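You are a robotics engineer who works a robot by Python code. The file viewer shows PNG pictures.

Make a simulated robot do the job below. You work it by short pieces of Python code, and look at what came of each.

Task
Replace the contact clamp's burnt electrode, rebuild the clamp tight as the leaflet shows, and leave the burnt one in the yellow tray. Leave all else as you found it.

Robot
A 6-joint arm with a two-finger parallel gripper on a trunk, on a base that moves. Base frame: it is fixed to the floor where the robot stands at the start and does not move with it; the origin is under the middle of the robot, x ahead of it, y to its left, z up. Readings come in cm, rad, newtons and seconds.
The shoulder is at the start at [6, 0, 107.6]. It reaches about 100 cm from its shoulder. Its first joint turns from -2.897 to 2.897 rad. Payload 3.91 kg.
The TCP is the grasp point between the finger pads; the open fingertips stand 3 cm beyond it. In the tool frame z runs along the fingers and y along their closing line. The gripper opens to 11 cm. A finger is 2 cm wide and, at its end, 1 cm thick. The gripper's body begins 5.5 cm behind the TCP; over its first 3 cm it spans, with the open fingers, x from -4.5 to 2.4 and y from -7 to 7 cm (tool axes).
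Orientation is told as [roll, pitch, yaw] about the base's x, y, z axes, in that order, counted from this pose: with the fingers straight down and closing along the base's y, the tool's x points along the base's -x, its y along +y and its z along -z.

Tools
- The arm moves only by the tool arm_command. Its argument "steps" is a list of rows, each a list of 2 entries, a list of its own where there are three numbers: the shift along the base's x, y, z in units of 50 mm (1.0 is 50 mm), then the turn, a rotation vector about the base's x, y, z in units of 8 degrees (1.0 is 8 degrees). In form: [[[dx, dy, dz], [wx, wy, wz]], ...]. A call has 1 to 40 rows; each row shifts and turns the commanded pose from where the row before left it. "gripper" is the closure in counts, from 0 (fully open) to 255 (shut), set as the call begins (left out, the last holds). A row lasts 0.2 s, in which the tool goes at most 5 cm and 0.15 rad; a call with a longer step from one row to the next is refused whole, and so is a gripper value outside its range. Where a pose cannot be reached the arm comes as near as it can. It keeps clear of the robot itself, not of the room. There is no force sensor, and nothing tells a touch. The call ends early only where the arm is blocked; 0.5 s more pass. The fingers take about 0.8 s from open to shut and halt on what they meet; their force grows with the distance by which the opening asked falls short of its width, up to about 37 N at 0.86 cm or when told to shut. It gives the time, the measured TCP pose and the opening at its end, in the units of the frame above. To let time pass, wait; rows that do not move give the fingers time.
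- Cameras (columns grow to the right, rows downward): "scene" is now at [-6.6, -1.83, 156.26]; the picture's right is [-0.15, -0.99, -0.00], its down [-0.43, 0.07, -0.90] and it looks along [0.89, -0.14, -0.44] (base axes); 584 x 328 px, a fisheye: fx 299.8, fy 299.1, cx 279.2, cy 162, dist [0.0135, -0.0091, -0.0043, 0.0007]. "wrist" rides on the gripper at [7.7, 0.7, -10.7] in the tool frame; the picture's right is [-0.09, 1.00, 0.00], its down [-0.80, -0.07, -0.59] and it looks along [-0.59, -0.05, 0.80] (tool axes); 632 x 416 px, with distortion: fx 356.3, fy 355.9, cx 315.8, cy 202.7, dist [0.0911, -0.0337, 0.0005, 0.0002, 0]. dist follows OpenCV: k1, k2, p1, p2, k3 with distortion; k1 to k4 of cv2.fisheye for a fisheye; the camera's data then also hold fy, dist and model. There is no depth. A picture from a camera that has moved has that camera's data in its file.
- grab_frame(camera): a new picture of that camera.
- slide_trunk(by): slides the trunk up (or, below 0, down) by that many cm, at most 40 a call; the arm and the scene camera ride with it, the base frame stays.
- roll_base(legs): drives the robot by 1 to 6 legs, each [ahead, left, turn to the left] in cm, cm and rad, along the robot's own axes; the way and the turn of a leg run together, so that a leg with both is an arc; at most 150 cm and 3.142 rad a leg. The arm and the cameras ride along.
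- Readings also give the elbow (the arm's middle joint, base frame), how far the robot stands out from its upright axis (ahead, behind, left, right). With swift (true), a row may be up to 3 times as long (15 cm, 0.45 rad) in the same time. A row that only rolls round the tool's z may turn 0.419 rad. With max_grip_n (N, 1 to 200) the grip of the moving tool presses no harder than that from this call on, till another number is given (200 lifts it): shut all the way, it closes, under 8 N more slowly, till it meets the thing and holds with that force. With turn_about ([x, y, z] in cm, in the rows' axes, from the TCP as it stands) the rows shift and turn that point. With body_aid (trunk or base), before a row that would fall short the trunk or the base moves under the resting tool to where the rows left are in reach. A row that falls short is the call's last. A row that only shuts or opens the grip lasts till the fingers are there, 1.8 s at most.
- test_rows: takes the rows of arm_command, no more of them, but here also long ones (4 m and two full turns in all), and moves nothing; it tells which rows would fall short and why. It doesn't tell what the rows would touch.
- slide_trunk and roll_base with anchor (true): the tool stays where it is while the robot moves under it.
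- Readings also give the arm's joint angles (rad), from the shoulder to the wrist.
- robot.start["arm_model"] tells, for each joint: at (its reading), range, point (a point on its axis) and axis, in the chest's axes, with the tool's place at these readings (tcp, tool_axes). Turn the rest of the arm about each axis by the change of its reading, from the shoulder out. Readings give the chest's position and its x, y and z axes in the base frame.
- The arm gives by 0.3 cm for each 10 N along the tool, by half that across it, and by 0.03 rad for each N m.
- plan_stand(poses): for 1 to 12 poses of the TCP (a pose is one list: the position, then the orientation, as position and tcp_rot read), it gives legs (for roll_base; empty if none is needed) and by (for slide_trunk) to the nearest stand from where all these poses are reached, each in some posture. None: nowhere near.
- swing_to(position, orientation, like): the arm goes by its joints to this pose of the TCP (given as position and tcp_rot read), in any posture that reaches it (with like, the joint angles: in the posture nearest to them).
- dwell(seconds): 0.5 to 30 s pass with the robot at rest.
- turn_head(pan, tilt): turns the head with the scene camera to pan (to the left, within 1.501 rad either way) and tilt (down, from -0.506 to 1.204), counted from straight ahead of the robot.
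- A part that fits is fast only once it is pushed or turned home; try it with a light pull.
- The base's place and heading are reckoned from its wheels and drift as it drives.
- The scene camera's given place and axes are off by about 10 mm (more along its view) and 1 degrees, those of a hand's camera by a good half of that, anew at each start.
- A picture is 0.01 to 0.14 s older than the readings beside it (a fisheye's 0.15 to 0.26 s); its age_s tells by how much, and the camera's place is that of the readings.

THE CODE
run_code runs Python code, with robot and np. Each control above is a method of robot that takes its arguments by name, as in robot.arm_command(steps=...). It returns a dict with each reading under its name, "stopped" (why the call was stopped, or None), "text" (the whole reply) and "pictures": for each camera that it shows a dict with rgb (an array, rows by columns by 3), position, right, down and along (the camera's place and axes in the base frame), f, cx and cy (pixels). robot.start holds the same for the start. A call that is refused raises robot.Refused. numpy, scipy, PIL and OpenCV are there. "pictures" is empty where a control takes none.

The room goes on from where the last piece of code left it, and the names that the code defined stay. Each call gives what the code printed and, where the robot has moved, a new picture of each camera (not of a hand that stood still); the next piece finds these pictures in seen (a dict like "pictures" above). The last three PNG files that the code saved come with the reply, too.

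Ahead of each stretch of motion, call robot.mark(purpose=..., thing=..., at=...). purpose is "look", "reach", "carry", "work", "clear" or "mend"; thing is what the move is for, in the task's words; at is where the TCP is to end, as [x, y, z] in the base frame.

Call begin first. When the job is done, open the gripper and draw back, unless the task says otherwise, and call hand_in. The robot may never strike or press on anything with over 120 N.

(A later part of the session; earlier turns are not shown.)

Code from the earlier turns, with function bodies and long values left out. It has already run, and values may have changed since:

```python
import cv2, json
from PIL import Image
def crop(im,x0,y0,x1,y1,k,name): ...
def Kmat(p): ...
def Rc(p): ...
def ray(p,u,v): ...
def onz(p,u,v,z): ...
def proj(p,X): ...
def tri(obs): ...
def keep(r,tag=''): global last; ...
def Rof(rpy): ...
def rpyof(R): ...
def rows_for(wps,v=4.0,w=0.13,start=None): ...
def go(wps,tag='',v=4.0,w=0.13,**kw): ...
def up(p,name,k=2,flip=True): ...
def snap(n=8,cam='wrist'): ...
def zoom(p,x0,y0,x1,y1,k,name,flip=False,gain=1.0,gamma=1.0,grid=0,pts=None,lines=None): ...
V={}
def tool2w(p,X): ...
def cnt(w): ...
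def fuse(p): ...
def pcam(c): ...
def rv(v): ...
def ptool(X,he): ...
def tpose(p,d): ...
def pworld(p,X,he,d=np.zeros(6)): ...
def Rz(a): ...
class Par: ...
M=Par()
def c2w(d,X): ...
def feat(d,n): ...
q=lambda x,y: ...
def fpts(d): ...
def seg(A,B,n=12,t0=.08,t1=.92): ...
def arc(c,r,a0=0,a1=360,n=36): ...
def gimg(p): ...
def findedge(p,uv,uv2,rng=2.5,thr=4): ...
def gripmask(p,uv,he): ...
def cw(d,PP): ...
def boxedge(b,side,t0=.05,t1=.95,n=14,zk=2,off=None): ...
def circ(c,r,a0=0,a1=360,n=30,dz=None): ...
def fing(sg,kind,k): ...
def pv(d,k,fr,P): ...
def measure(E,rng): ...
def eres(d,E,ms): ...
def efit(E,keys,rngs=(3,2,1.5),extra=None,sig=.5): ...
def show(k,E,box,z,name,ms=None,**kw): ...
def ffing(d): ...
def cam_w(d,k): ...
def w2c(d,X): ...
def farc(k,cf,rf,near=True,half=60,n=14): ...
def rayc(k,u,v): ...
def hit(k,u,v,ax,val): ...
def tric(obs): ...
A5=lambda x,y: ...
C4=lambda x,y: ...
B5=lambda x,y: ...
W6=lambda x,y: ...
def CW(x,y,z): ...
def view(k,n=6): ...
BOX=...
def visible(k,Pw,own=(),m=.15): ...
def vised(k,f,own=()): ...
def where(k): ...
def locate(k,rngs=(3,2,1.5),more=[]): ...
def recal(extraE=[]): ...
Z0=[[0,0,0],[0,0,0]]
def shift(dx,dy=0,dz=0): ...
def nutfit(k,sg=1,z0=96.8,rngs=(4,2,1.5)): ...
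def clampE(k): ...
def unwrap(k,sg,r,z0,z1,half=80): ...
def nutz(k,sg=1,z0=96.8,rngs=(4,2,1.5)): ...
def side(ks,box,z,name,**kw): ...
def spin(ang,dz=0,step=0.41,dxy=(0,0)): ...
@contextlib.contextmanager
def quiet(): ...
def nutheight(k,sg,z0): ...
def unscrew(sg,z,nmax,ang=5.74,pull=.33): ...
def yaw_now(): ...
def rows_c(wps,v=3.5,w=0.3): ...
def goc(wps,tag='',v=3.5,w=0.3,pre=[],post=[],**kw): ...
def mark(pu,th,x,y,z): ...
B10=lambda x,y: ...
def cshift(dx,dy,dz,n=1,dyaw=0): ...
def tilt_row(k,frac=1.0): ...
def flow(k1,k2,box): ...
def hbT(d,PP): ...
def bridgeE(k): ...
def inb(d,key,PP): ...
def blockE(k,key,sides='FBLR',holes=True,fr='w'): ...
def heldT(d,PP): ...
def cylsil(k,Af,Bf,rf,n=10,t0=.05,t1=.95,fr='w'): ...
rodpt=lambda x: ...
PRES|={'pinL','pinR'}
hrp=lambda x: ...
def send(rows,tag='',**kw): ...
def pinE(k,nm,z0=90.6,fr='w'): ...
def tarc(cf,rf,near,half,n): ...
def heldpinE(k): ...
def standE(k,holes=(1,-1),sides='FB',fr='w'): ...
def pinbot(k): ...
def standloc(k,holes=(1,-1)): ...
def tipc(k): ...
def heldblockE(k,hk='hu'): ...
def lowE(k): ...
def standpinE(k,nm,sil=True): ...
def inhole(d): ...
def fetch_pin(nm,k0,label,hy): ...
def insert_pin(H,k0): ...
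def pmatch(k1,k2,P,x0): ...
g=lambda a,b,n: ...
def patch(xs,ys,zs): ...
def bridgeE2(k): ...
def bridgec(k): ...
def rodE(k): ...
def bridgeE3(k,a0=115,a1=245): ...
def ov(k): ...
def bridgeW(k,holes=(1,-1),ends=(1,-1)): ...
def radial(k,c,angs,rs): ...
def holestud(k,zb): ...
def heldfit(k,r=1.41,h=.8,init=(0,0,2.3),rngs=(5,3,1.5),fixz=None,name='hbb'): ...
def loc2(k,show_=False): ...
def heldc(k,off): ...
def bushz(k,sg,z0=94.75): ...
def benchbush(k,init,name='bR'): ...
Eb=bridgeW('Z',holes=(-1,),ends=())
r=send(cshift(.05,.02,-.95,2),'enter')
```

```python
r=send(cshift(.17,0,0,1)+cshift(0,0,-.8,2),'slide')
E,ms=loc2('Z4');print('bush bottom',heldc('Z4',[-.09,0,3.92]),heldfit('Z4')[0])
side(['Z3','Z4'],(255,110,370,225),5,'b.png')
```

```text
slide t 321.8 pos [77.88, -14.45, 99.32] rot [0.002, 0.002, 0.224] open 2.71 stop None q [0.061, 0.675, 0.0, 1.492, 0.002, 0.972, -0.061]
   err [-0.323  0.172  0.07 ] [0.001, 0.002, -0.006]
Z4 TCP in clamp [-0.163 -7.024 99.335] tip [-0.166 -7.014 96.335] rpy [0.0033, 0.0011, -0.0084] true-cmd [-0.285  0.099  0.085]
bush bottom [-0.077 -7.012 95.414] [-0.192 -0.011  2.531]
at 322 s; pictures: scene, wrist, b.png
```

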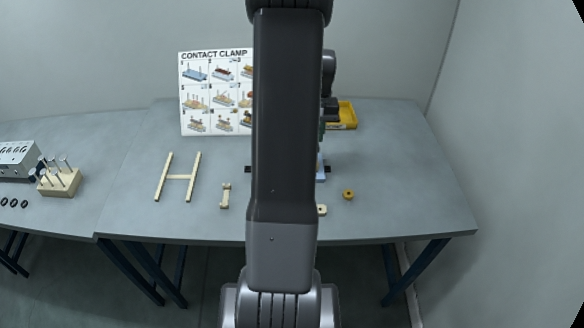

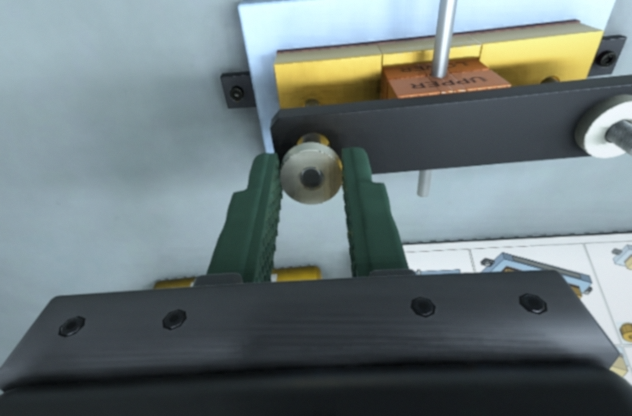

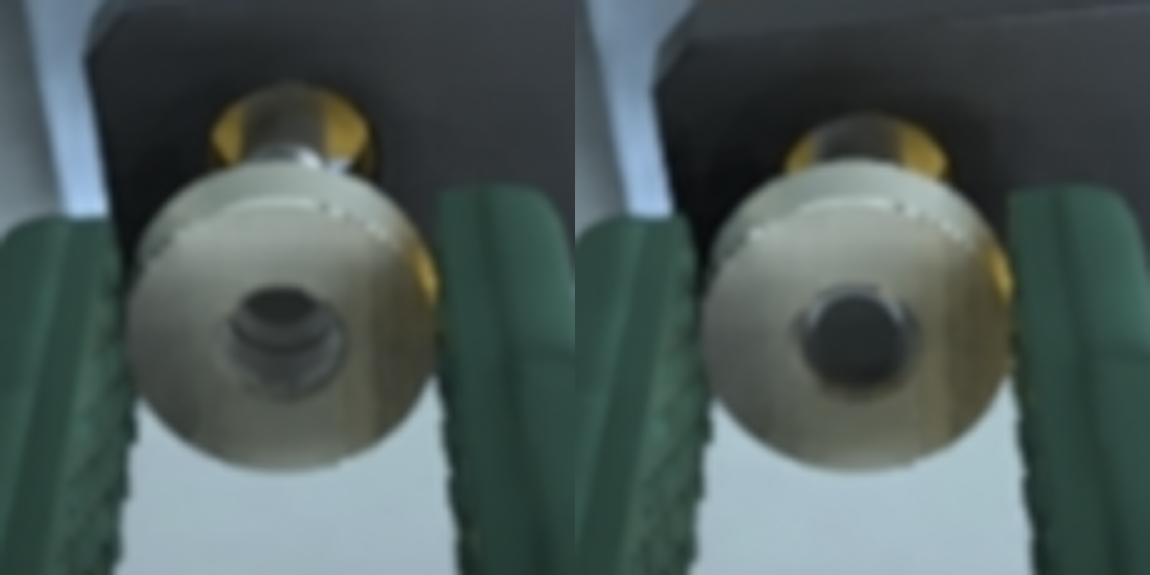

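```python
r=send(cshift(.06,.03,-1.75,4),'slide')
PRES.add('bushR')
E,ms=loc2('Z5');print('bush bottom',heldc('Z5',[-.09,0,3.92]),heldfit('Z5')[0])
side(['Z4','Z5','X4'],(255,110,370,225),4,'b.png')
```

```text
slide t 323.0 pos [78.01, -14.36, 97.5] rot [0.0, 0.003, 0.224] open 2.71 stop None q [0.058, 0.707, 0.0, 1.506, 0.0, 0.93, -0.058]
   err [-0.244  0.219  0.   ] [-0.001, 0.003, -0.006]
Z5 TCP in clamp [-0.125 -6.97  97.469] tip [-0.131 -6.971 94.469] rpy [-0.0004, 0.0021, -0.0077] true-cmd [-0.312  0.117 -0.031]
bush bottom [-0.043 -6.972 93.549] [-0.174 -0.011  2.505]
at 323 s; pictures: scene, wrist, b.png
```

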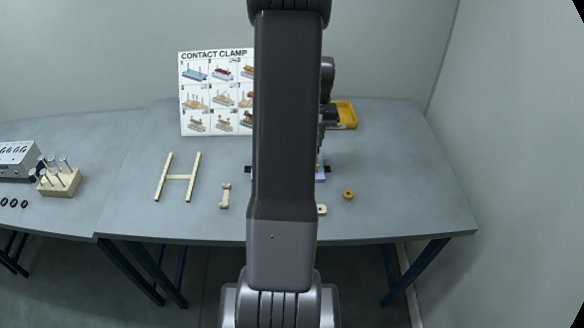

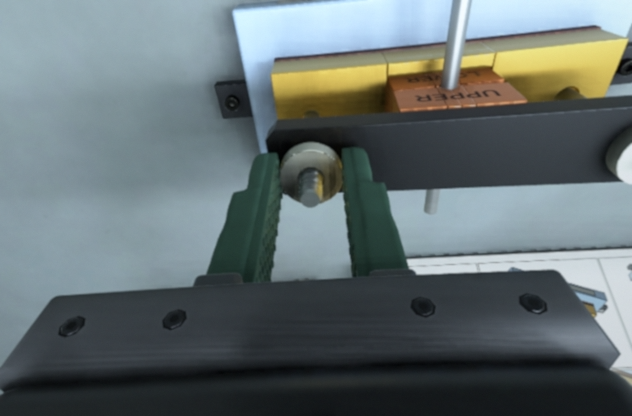

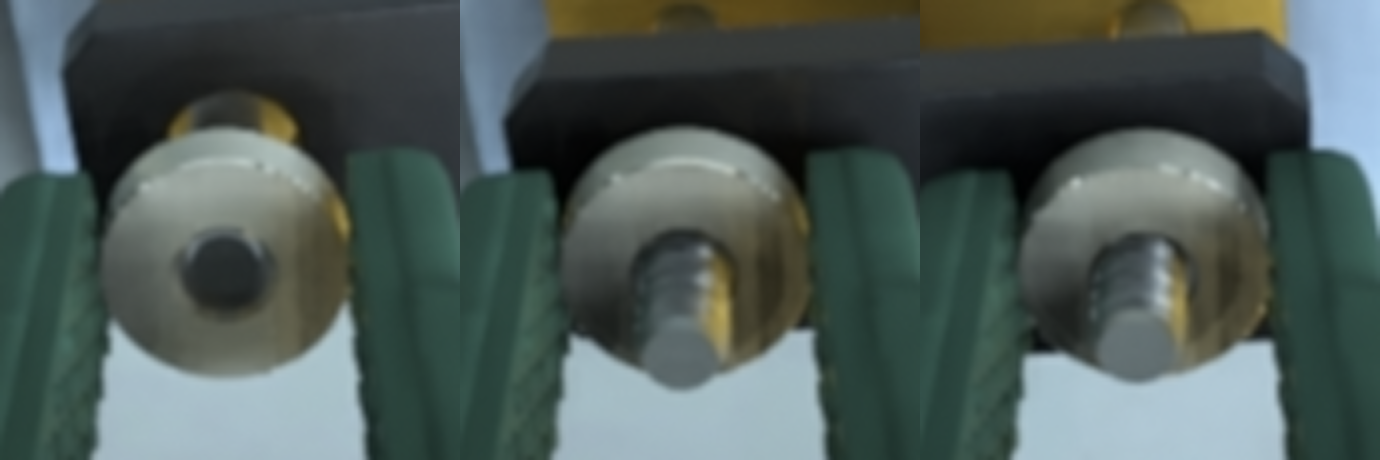

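```python
r=send(cshift(0,0,-.52,1),'seat')
E,ms=loc2('Z6');print('bush bottom',heldc('Z6',[-.09,0,3.92]),heldfit('Z6')[0])
side(['Z5','Z6','X5'],(255,110,370,225),4,'b.png')
```

```text
seat t 323.6 pos [78.08, -14.39, 97.0] rot [-0.002, 0.002, 0.222] open 2.71 stop None q [0.058, 0.714, 0.0, 1.51, -0.002, 0.916, -0.056]
   err [-0.174  0.189  0.02 ] [-0.002, 0.002, -0.008]
Z6 TCP in clamp [-0.121 -6.971 96.969] tip [-0.126 -6.975 93.969] rpy [-0.0013, 0.0016, -0.0072] true-cmd [-0.308  0.116 -0.011]
bush bottom [-0.038 -6.977 93.049] [-0.132  0.002  2.402]
at 324 s; pictures: scene, wrist, b.png
```

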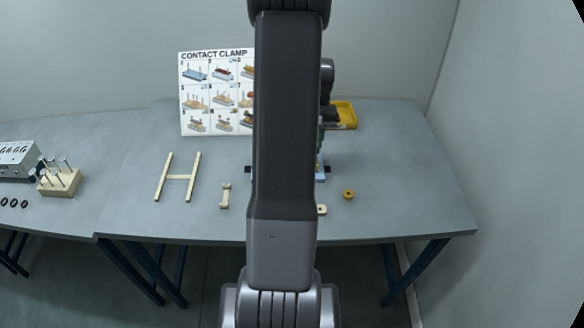

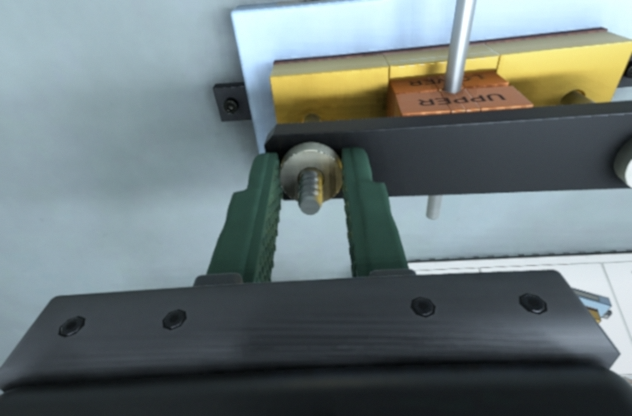

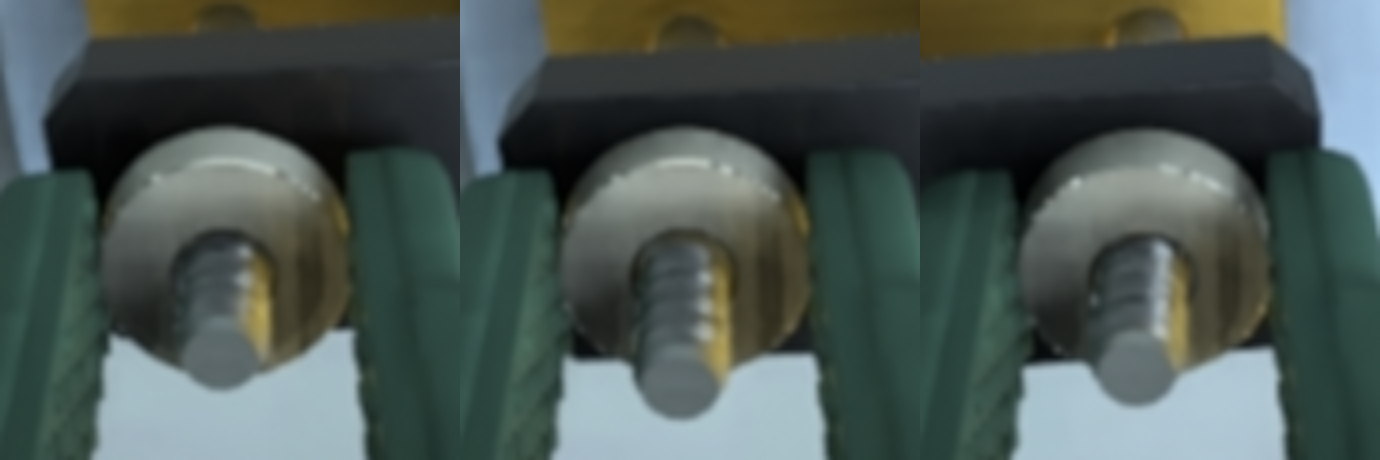

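```python
mark('clear','right bushing',0,-7,100.3)
r=send([Z0],'release',gripper=cnt(4.6))
r=send(cshift(0,0,3.4,2),'up')
E,ms=loc2('Z7')
E,ms=bushz('Z7',-1);show('Z7',E,(260,90,360,190),6,'a.png',ms)
M.v['bo']=np.array([0,0,93.95,0.])
side(['Z7'],(200,0,632,220),3,'b.png')
```

```text
release t 324.1 pos [78.08, -14.35, 96.99] rot [-0.002, 0.003, 0.222] open 4.56 stop None q [0.058, 0.716, 0.0, 1.51, -0.002, 0.918, -0.054]
   err [-0.174  0.229  0.01 ] [-0.003, 0.002, -0.008]
up t 325.0 pos [77.95, -14.21, 100.33] rot [0.0, 0.003, 0.222] open 4.62 stop None q [0.056, 0.661, 0.0, 1.485, -0.002, 0.995, -0.054]
   err [-0.304  0.369 -0.05 ] [-0.001, 0.003, -0.008]
Z7 TCP in clamp [ -0.093  -6.829 100.232] tip [-0.102 -6.839 97.232] rpy [-0.0032, 0.003, -0.0068] true-cmd [-0.313  0.261 -0.148]
n 28 med 0.38 rms 0.51
   bz 94.4805 +- 0.018
at 325 s; pictures: scene, wrist, a.png, b.png
```

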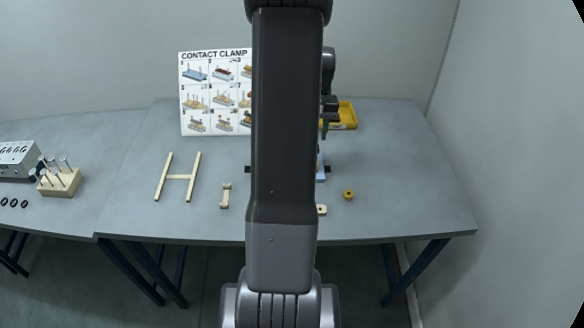

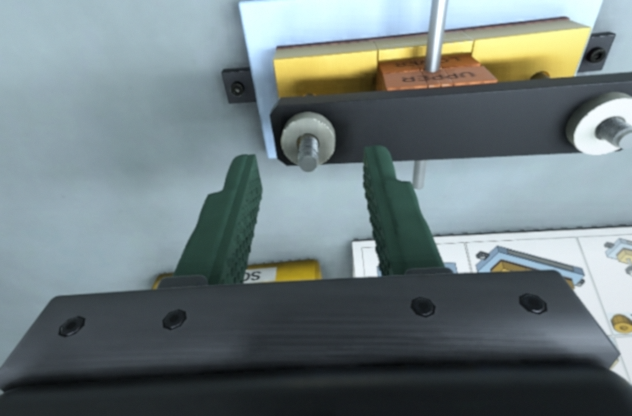

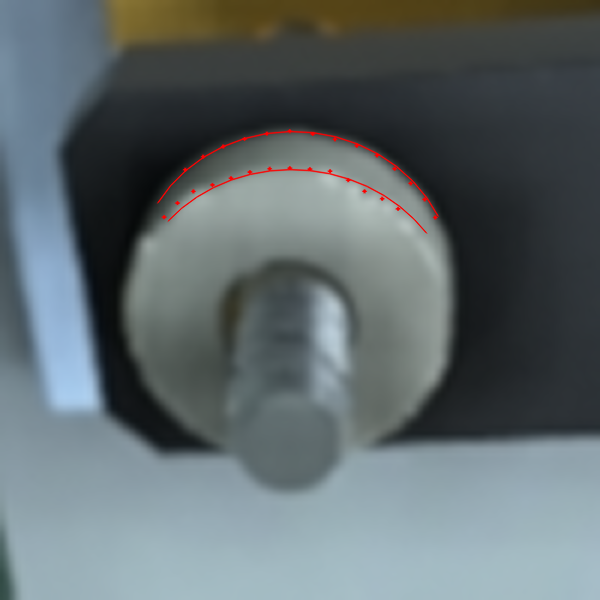

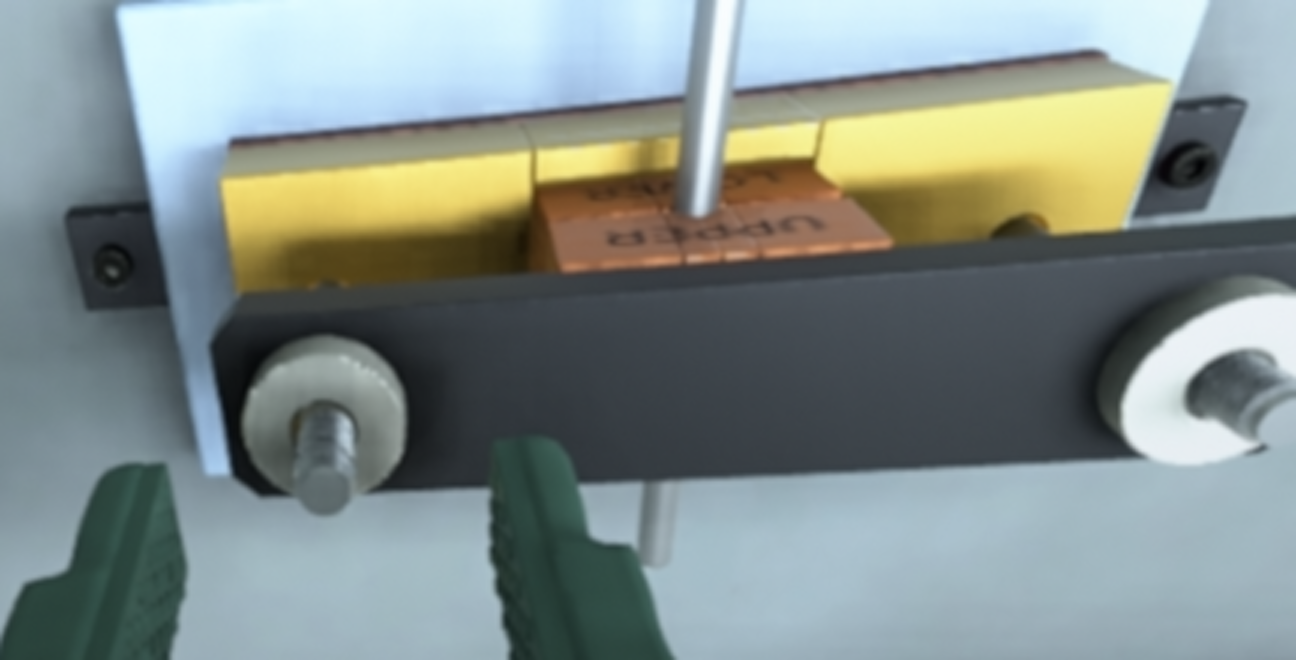

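```python
def bushz2(k,sg,z0=94.75):
    M.add('bz',z0)
    E=[(k,'w',farc(k,lambda d:np.array([0,sg*7,d['bz']-.8]),lambda d:1.41,True,50,16)),(k,'w',farc(k,lambda d:np.array([0,sg*7,d['bz']]),lambda d:1.41,True,70,16))]
    with quiet(): ms=efit(E,['bz'],(7,4,2,1.5))
    return float(M.v['bz']),E,ms
for k in ['Z','Z2','Z3','Z4','Z5','Z7']:
    print(k,bushz2(k,1,94.9)[0])
side(['Z3','Z7'],(350,30,632,180),3,'b.png')
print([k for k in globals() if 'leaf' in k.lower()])
import os;print(sorted(os.listdir('.'))[:80])
```

```text
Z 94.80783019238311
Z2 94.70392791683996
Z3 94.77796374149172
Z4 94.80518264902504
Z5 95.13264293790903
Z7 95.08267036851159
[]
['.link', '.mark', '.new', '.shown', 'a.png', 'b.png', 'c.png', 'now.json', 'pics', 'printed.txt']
at 325 s; pictures: b.png
```

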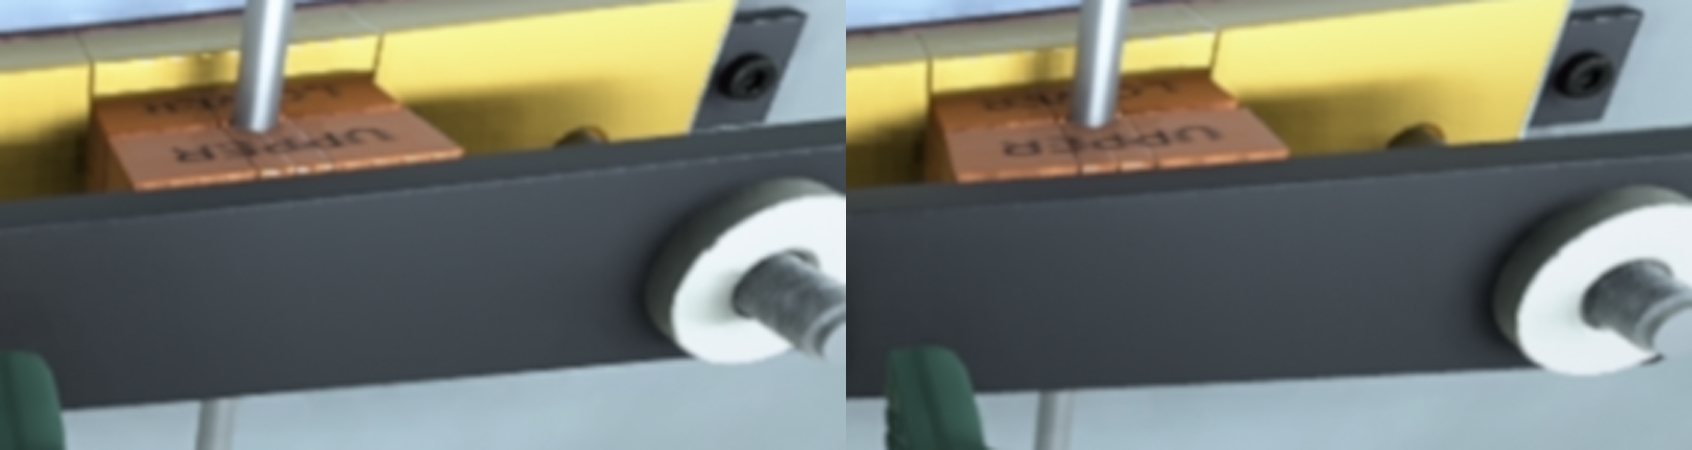

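```python
for k in ['d','e','f','f2','g','h','i','i2','j','k','l','i3','o']:
    if 'd'+k in M.v:
        t,R=tpose(V[k],M.v['d'+k]);Rl=Rz(M.v['C'][2]).T@R
        print(k,w2c(M.v,t)[0].round(2),np.round(rpyof(Rl),3).tolist(),np.round(M.v['d'+k],3).tolist())
def mont(keys,name,sc=.75,ncol=3):
    ims=[cv2.resize(V[k]['rgb'],None,fx=sc,fy=sc,interpolation=cv2.INTER_AREA).copy() for k in keys]
    for im,k in zip(ims,keys): cv2.putText(im,k,(5,im.shape[0]-10),0,.8,(255,255,0),2)
    while len(ims)%ncol: ims.append(ims[0]*0)
    Image.fromarray(np.vstack([np.hstack(ims[i:i+ncol]) for i in range(0,len(ims),ncol)])).save(name)
mont(['e','f','g','h','i','i2','j','k','l'],'a.png',.7)
```

```text
d [ 0.13  6.98 98.19] [-0.001, -0.002, -2.73] [-0.057, -0.016, -0.051, 0.001, 0.001, -0.001]
e [ 0.02  7.   98.1 ] [-0.001, -0.004, -2.73] [0.006, 0.019, -0.077, 0.001, 0.001, -0.0]
f [-0.12  7.02 98.09] [-0.004, -0.001, 0.073] [-0.032, -0.011, 0.004, -0.002, -0.0, 0.001]
f2 [-0.12  7.02 98.09] [-0.004, -0.001, 0.073] [-0.032, -0.011, 0.004, -0.002, -0.0, 0.001]
g [ 0.12  7.   98.16] [-0.003, 0.0, 3.084] [0.049, 0.042, 0.024, -0.002, 0.0, -0.0]
h [ 0.03 -7.05 98.78] [-0.004, 0.001, 2.795] [0.083, -0.048, -0.006, -0.0, 0.0, -0.0]
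i [-18.4    7.97  88.1 ] [0.0, 0.001, -0.002] [0.0, 0.0, 0.0, 0.0, 0.0, 0.0]
i2 [-17.49 -17.    88.16] [-0.003, -0.001, -0.003] [0.0, 0.0, 0.0, 0.0, 0.0, 0.0]
j [  0.11  -7.01 100.48] [0.002, 0.002, -2.944] [0.035, -0.019, -0.058, -0.003, -0.0, -0.0]
k [  0.08  -7.12 100.15] [-0.006, 0.008, -0.002] [-0.023, 0.056, -0.071, -0.002, 0.0, -0.001]
l [ 0.14  7.03 97.02] [-0.005, 0.002, -0.002] [-0.045, -0.033, 0.04, 0.0, 0.001, 0.002]
i3 [-18.44   7.99  87.96] [0.0, 0.002, -0.003] [0.0, 0.0, 0.0, 0.0, 0.0, 0.0]
o [ -0.1    6.97 100.18] [-0.004, 0.003, -0.002] [-0.065, 0.053, -0.038, -0.001, 0.001, 0.002]
at 325 s; pictures: a.png
```

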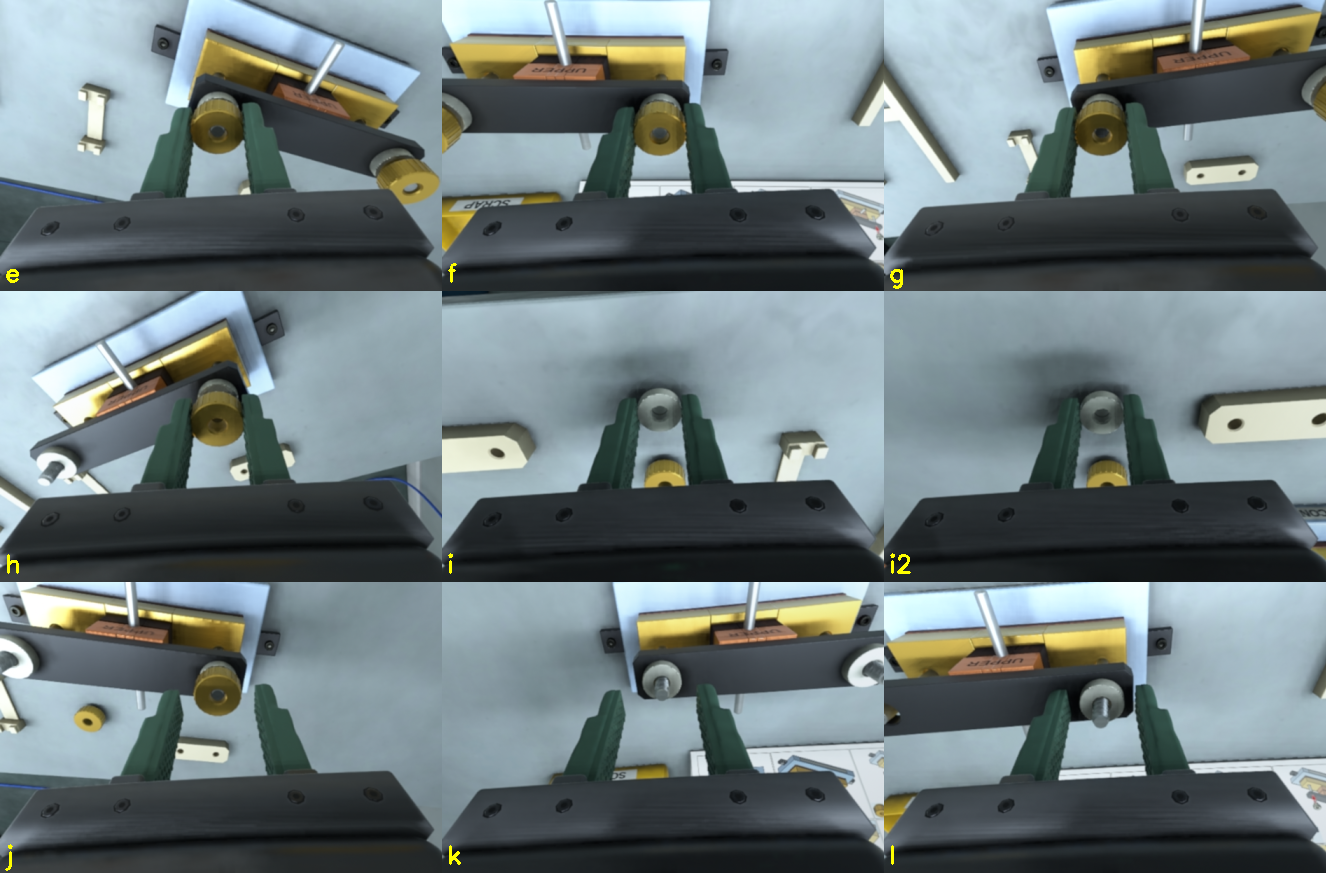

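```python
mark('reach','left thumb nut',-11.95,7.9,87.55)
r=goc([(-5,-2.5,100.0,0),(-11.0,6.5,94,0),(-11.85,7.9,90.9,0,2.0)],'to nutL',w=.148)
view('AA');where('AA')
def benchnut(k,init,name='nB'):
    M.add(name,init)
    E=[(k,'w',lambda d:cw(d,arc(d[name],float(d['rn']),-70,70,24))),(k,'w',lambda d:cw(d,arc(d[name]-[0,0,1.25],float(d['rn']),135,225,16)))]
    ms=efit(E,[name],(6,3,1.5));return E,ms
E,ms=benchnut('AA',[-11.95,7.9,86.2]);show('AA',E,(260,90,370,200),6,'a.png',ms)
```

```text
to nutL t 327.2 pos [62.81, -2.45, 90.8] rot [-0.002, 0.003, 0.222] open 4.62 stop None q [-0.319, 0.663, 0.0, 1.923, -0.002, 0.555, 0.321]
   err [-0.38   0.452 -0.25 ] [-0.003, 0.002, -0.008]
   in clamp frame [-12.125   8.172  90.8  ]
AA TCP in clamp [-12.169   8.094  90.805] tip [-12.177   8.088  87.805] rpy [-0.0019, 0.0024, -0.0075] true-cmd [-0.405  0.366 -0.245]
n 40 med 0.08 rms 0.19
   nB [-11.9427, 7.9384, 85.7225] +- [0.022, 0.009, 0.042]
at 327 s; pictures: scene, wrist, a.png
```

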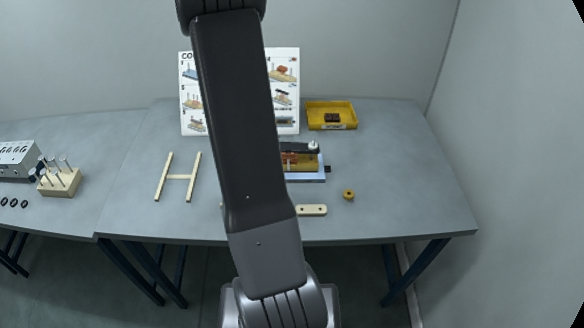

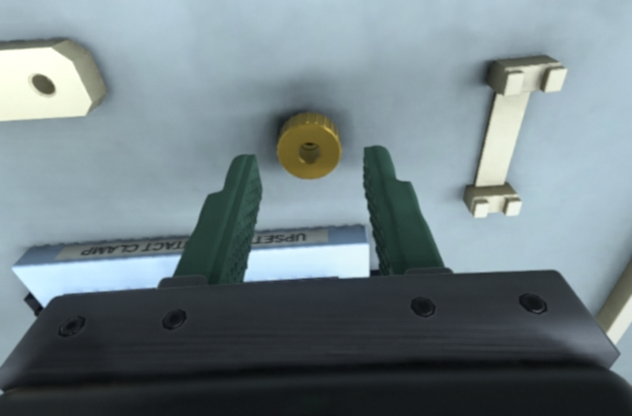

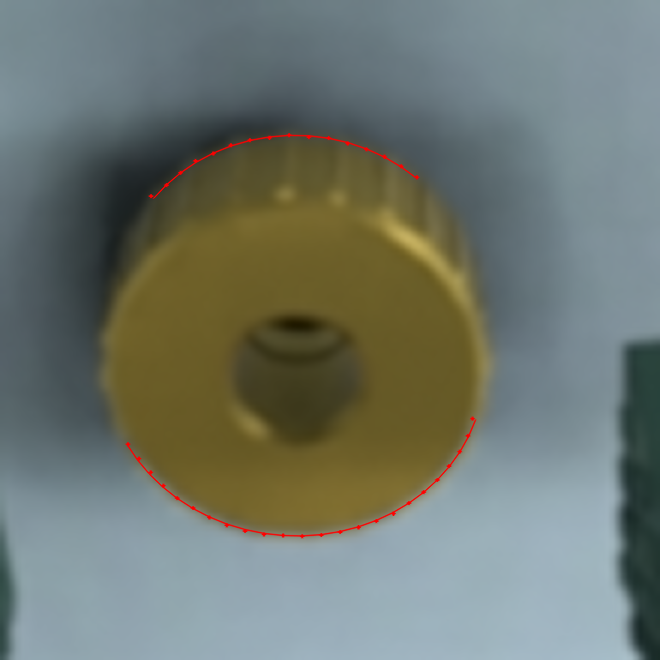

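```python
def heldnut(k,init=(0,0,1.35),rngs=(6,3,1.5),name='hnn'):
    M.add(name,list(init))
    E=[(k,'t',lambda d:arc(d[name],float(d['rn']),185-60,185+60,20)),(k,'t',lambda d:arc(d[name]+[0,0,1.25],float(d['rn']),5-45,5+45,16))]
    with quiet(): ms=efit(E,[name],rngs)
    return M.v[name].copy(),E,ms
for k in ['e','f','g','h']:
    a,E,ms=heldnut(k);t,R=tpose(V[k],M.v['d'+k]);print(k,a.round(3),w2c(M.v,t+R@a)[0].round(3),w2c(M.v,t)[0].round(3))
M.add('nB',[-11.95,7.9,86.])
E=[(k,'w',lambda d:cw(d,arc(d['nB'],float(d['rn']),-70,70,24))) for k in ['AA','W']]+[(k,'w',lambda d:cw(d,arc(d['nB']-[0,0,1.25],float(d['rn']),135,225,16))) for k in ['AA','W','W2']]
ms=efit(E,['nB'],(6,3,1.5))
a,E,ms=heldnut('e');show('e',E,(260,120,370,240),6,'a.png',ms)
```

```text
e [0.208 0.025 1.115] [ 0.212  7.056 96.985] [ 0.016  6.996 98.101]
f [0.119 0.016 1.044] [-0.234  7.023 97.048] [-0.116  7.02  98.093]
g [0.13  0.029 1.029] [ 0.253  6.972 97.127] [ 0.124  7.005 98.156]
h [0.04  0.008 1.149] [ 0.067 -7.066 97.628] [ 0.029 -7.049 98.778]
n 95 med 0.27 rms 0.26
   nB [-12.0188, 7.932, 85.8947] +- [0.014, 0.008, 0.021]
at 327 s; pictures: a.png
```

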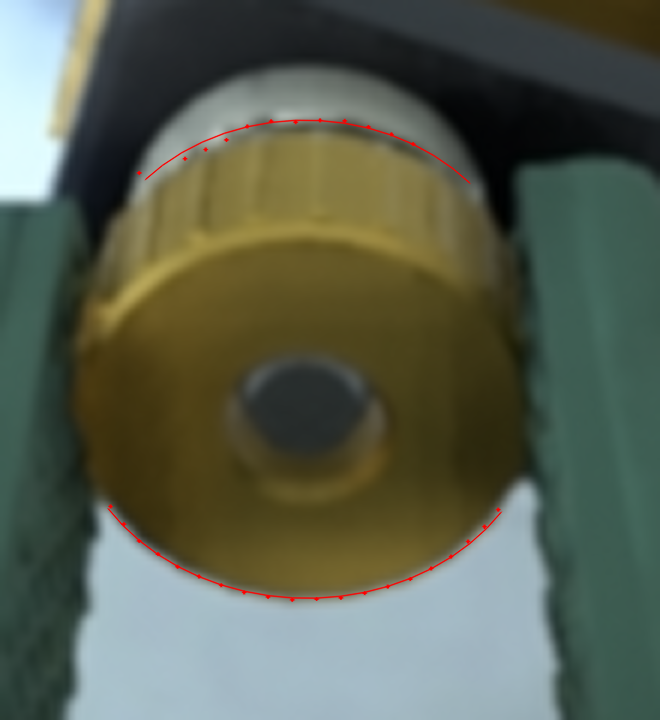

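```python
M.add('nB',[-12,7.9,86.])
E=[(k,'w',lambda d:cw(d,arc(d['nB'],float(d['rn']),-80,80,24))) for k in ['AA','W']]
ms=efit(E,['nB'],(3,2,1.5))
M.add('hh',1.25)
E2=[(k,'w',lambda d:cw(d,arc(d['nB']-[0,0,float(d['hh'])],float(d['rn']),135,225,16))) for k in ['AA','W','W2']]
ms=efit(E2,['hh'],(3,2,1.5))
M.add('bL',[-18.5,8.1,85.8])
E=[(k,'w',lambda d:cw(d,arc(d['bL'],1.41,-70,70,24))) for k in ['W2','W']]
ms=efit(E,['bL'],(3,2,1.5))
```

```text
n 48 med 0.11 rms 0.3
   nB [-12.0741, 7.9386, 85.9319] +- [0.034, 0.009, 0.043]
n 48 med 0.22 rms 0.27
   hh 1.179 +- 0.009
n 46 med 0.19 rms 0.34
   bL [-18.5253, 8.083, 85.7712] +- [0.046, 0.009, 0.066]
at 327 s; pictures: none, as the robot has not moved
```

```python
r=send(cshift(.05,-.13,-3.3,3),'nutL in')
view('AB');where('AB')
def nutfar(k,z,name='hn2'):
    # far top rim only, depth z in the tool frame given
    M.add(name,[0,0])
    E=[(k,'t',lambda d:arc([d[name][0],d[name][1],z],float(d['rn']),185-65,185+65,24))]
    with quiet(): ms=efit(E,[name],(8,4,1.5))
    return M.v[name].copy().round(3)
print('e',nutfar('e',1.37),'f',nutfar('f',1.29),'AB',nutfar('AB',tipc('AB')[2]+3-86.1))
M.add('nB',[-12.1,7.94,86.1])
E=[(k,'w',lambda d:cw(d,arc(d['nB'],float(d['rn']),-80,80,24))) for k in ['AA','W','AB']]
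ms=efit(E,['nB'],(5,2,1.5))
side(['AB','e'],(245,120,380,240),5,'b.png',grid=10)
```

```text
nutL in t 328.1 pos [63.06, -2.73, 87.72] rot [-0.002, 0.003, 0.222] open 4.62 stop None q [-0.314, 0.747, 0.0, 1.927, -0.002, 0.469, 0.316]
   err [-0.208  0.288 -0.03 ] [-0.003, 0.002, -0.008]
AB TCP in clamp [-12.014   7.824  87.587] tip [-12.018   7.82   84.587] rpy [-0.0015, 0.0016, -0.0077] true-cmd [-0.27   0.254 -0.163]
e [-0.005 -0.001] f [-0.09   0.001] AB [0.182 0.069]
n 72 med 0.2 rms 0.51
   nB [-12.0647, 7.9183, 85.9292] +- [0.035, 0.008, 0.043]
at 328 s; pictures: scene, wrist, b.png
```

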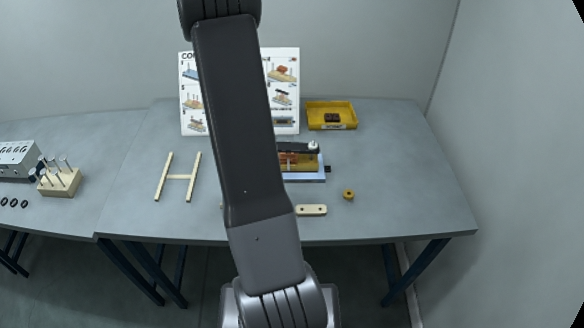

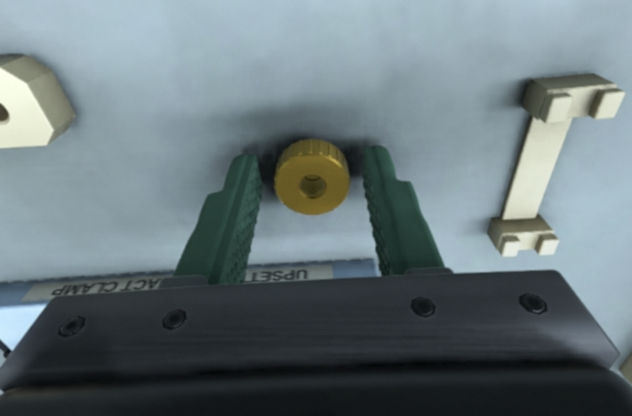

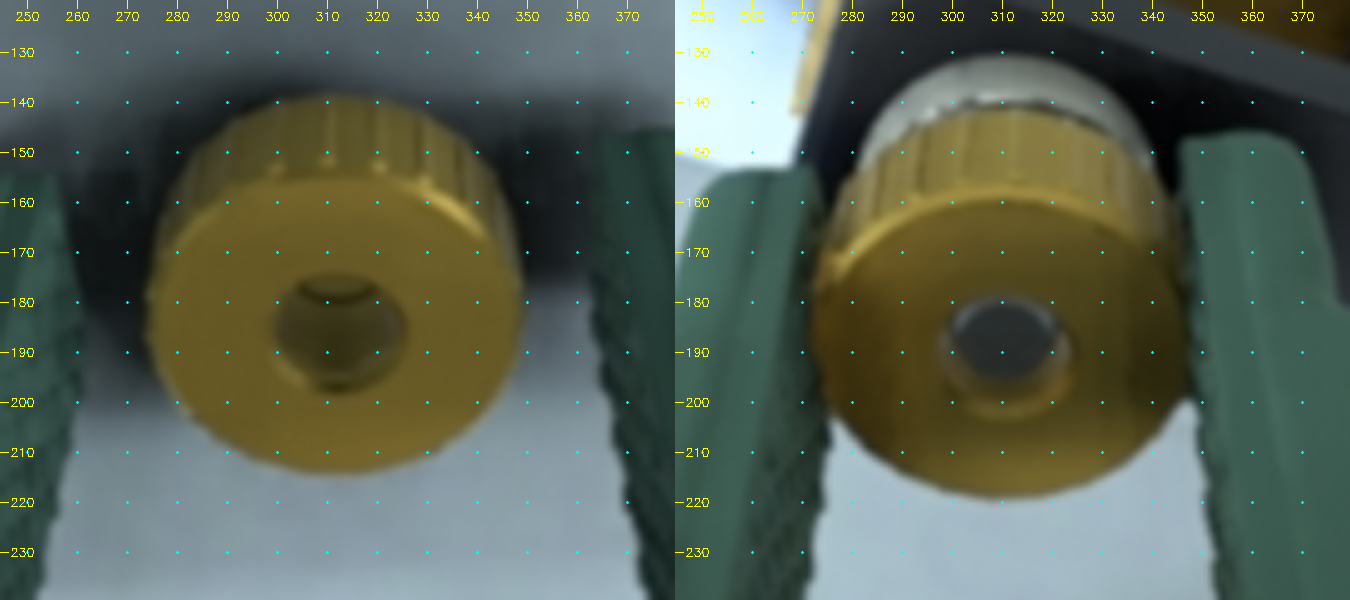

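```python
def nutfull(k,z0=1.4,half=100,name='hn3'):
    M.add(name,[0,0,z0])
    E=[(k,'t',lambda d:arc(d[name],float(d['rn']),185-half,185+half,50))]
    with quiet(): ms=efit(E,[name],(6,3,1.5))
    return M.v[name].copy().round(3),M.sd[name].round(3),E,ms
for k in ['d','AB']:
    a,s,E,ms=nutfull(k);t,R=tpose(V[k],M.v['d'+k]);print(k,a,s,w2c(M.v,t+R@a)[0].round(3))
    show(k,E,(260,130,365,230),6,'a.png' if k=='d' else 'b.png',ms)
for k,z0 in [('AA',4.7),('j',3.7)]:
    t,R=tpose(V[k],M.v['d'+k])
    M.add('hn3',R.T@(c2w(M.v,np.array([[-12.1,7.94,86.05]] if k=='AA' else [[0,-7,96.74]]))[0]-t))
    E=[(k,'t',lambda d:arc(d['hn3'],float(d['rn']),85,285,50))]
    with quiet(): ms=efit(E,['hn3'],(4,3,1.5))
    print(k,M.v['hn3'].round(3),w2c(M.v,t+R@M.v['hn3'])[0].round(3))
```

```text
d [-0.105 -0.062  1.451] [0.044 0.007 0.051] [ 0.006  6.993 96.734]
AB [-0.023  0.044  1.741] [0.043 0.006 0.051] [-11.993   7.866  85.846]
AA [-0.368 -0.169  5.271] [-11.815   7.912  85.533]
j [-0.231 -0.033  3.932] [-0.114 -7.024 96.55 ]
at 328 s; pictures: a.png, b.png
```

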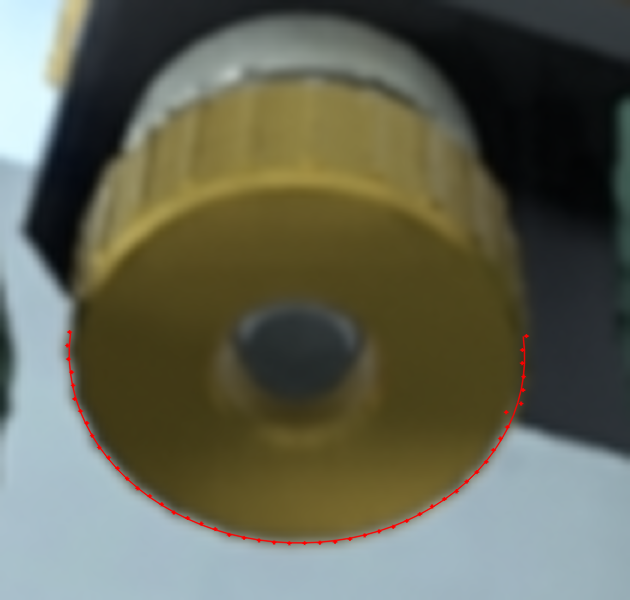

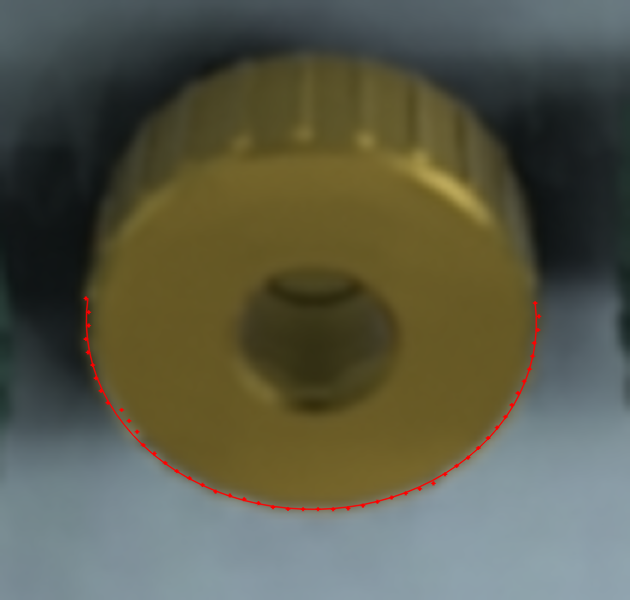

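```python
r=send([Z0],'grip',gripper=255,max_grip_n=200)
view('AC',4);print(nutfull('AC',1.6,70)[:2],nutfar('AC',1.6))
if 2.9<r['opening']<3.2:
    mark('carry','left thumb nut',0,7,99.0)
    r=goc([(-11.8,7.9,92,0.1,2.5),(-9.5,7.7,98,.9),(-5,7.3,101.8,2.0),(0.1,6.95,101.3,3.06,2.5)],'over studL',w=.148)
    PRES.discard('bridge')
    BOX['bridge2']=([-1.8,-9,92.5],[1.8,9,94.4]);PRES.add('bridge2');PRES.add('nutLx')
    E,ms=loc2('AD');show('AD',E,(150,0,632,260),2,'a.png',ms)
    print(nutfar('AD',1.6))
    side(['AC','AD'],(245,110,380,240),5,'b.png')
```

```text
grip t 329.1 pos [62.88, -2.78, 87.8] rot [-0.002, 0.003, 0.223] open 3.05 stop None q [-0.314, 0.744, 0.0, 1.927, -0.003, 0.473, 0.318]
   err [-0.388  0.238  0.05 ] [-0.003, 0.002, -0.007]
(array([-0.389, -0.021,  2.234]), array([0.106, 0.011, 0.13 ])) [0.125 0.027]
over studL t 334.3 pos [74.89, -0.73, 101.14] rot [0.0, -0.004, -3.003] open 3.05 stop None q [-0.222, 0.635, 0.0, 1.496, 0.002, 1.012, -2.834]
   err [-0.152  0.376 -0.31 ] [-0.001, 0.004, -0.01]
   in clamp frame [  0.029   7.096 101.14 ]
AD TCP in clamp [  0.006   7.038 101.236] tip [-0.008  7.036 98.236] rpy [0.001, -0.0043, 3.0505] true-cmd [-0.162  0.314 -0.214]
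[0.12  0.025]
at 334 s; pictures: scene, wrist, a.png, b.png
```

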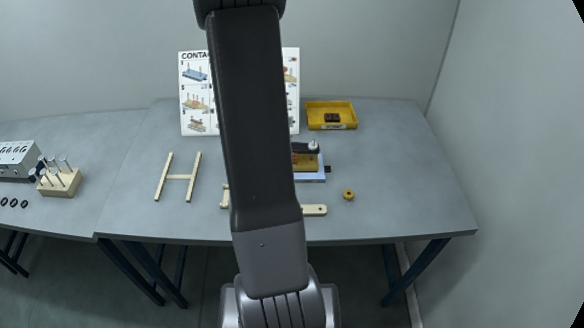

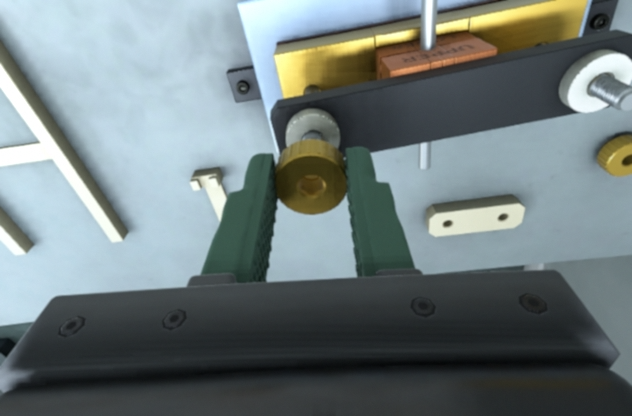

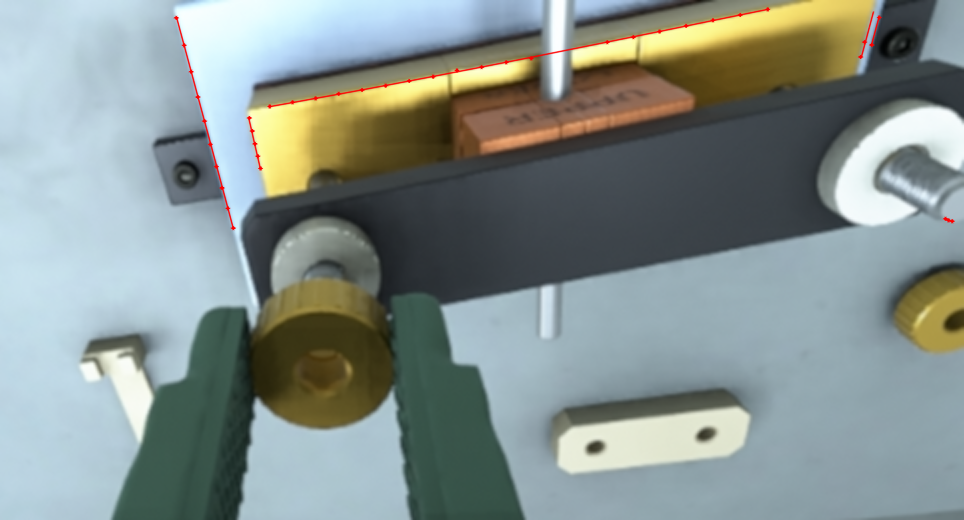

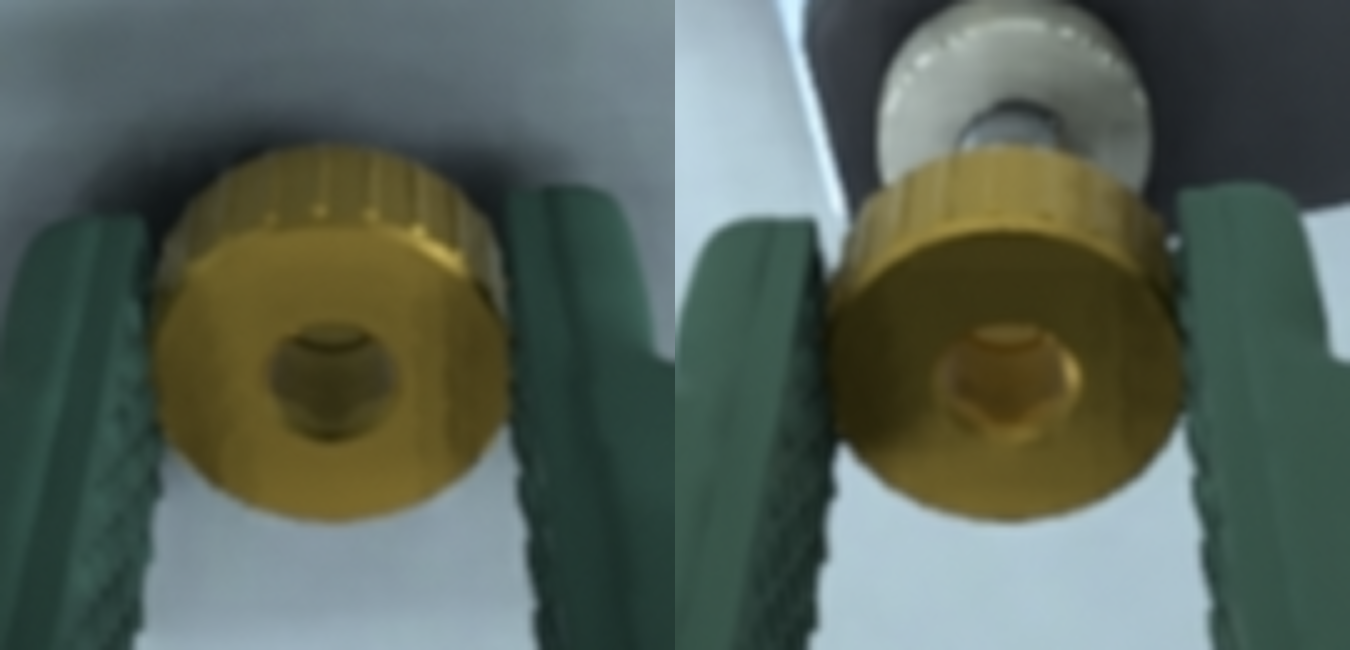

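```python
r=send(cshift(-.03,-.02,-.62,1),'align')
E,ms=loc2('AE');print('nut bottom',heldc('AE',[.06,.02,3.7]),nutfar('AE',1.7))
```

```text
align t 334.8 pos [74.69, -0.84, 100.83] rot [0.0, -0.003, -3.005] open 3.05 stop None q [-0.22, 0.639, 0.0, 1.503, 0.002, 1.0, -2.833]
   err [-0.327  0.293  0.   ] [-0.0, 0.003, -0.012]
AE TCP in clamp [ -0.096   7.01  100.807] tip [-0.104  7.005 97.807] rpy [0.002, -0.0025, 3.0483] true-cmd [-0.23   0.29  -0.023]
nut bottom [-0.048  6.978 97.107] [0.039 0.017]
at 335 s; pictures: scene, wrist
```

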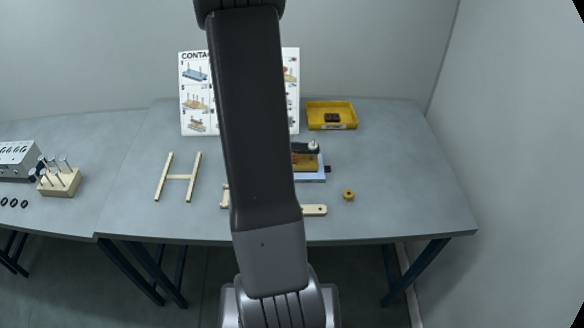

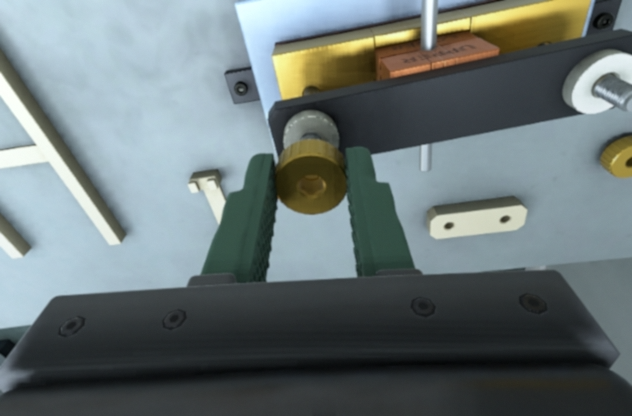

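```python
r=send(cshift(.04,.01,-1.0,2),'enter')
E,ms=loc2('AF');print('nut bottom',heldc('AF',[.06,.02,3.7]),nutfar('AF',1.7))
side(['AE','AF'],(245,110,380,240),5,'b.png')
```

```text
enter t 335.5 pos [74.67, -0.83, 100.41] rot [-0.002, 0.001, -2.997] open 3.05 stop None q [-0.22, 0.649, 0.0, 1.504, 0.002, 0.986, -2.843]
   err [-0.384  0.284  0.58 ] [0.002, -0.001, -0.004]
AF TCP in clamp [ -0.109   7.    100.408] tip [-0.105  7.004 97.408] rpy [-0.0014, 0.0015, 3.0572] true-cmd [-0.277  0.258  0.578]
nut bottom [-0.046  6.979 96.708] [0.027 0.017]
at 336 s; pictures: scene, wrist, b.png
```

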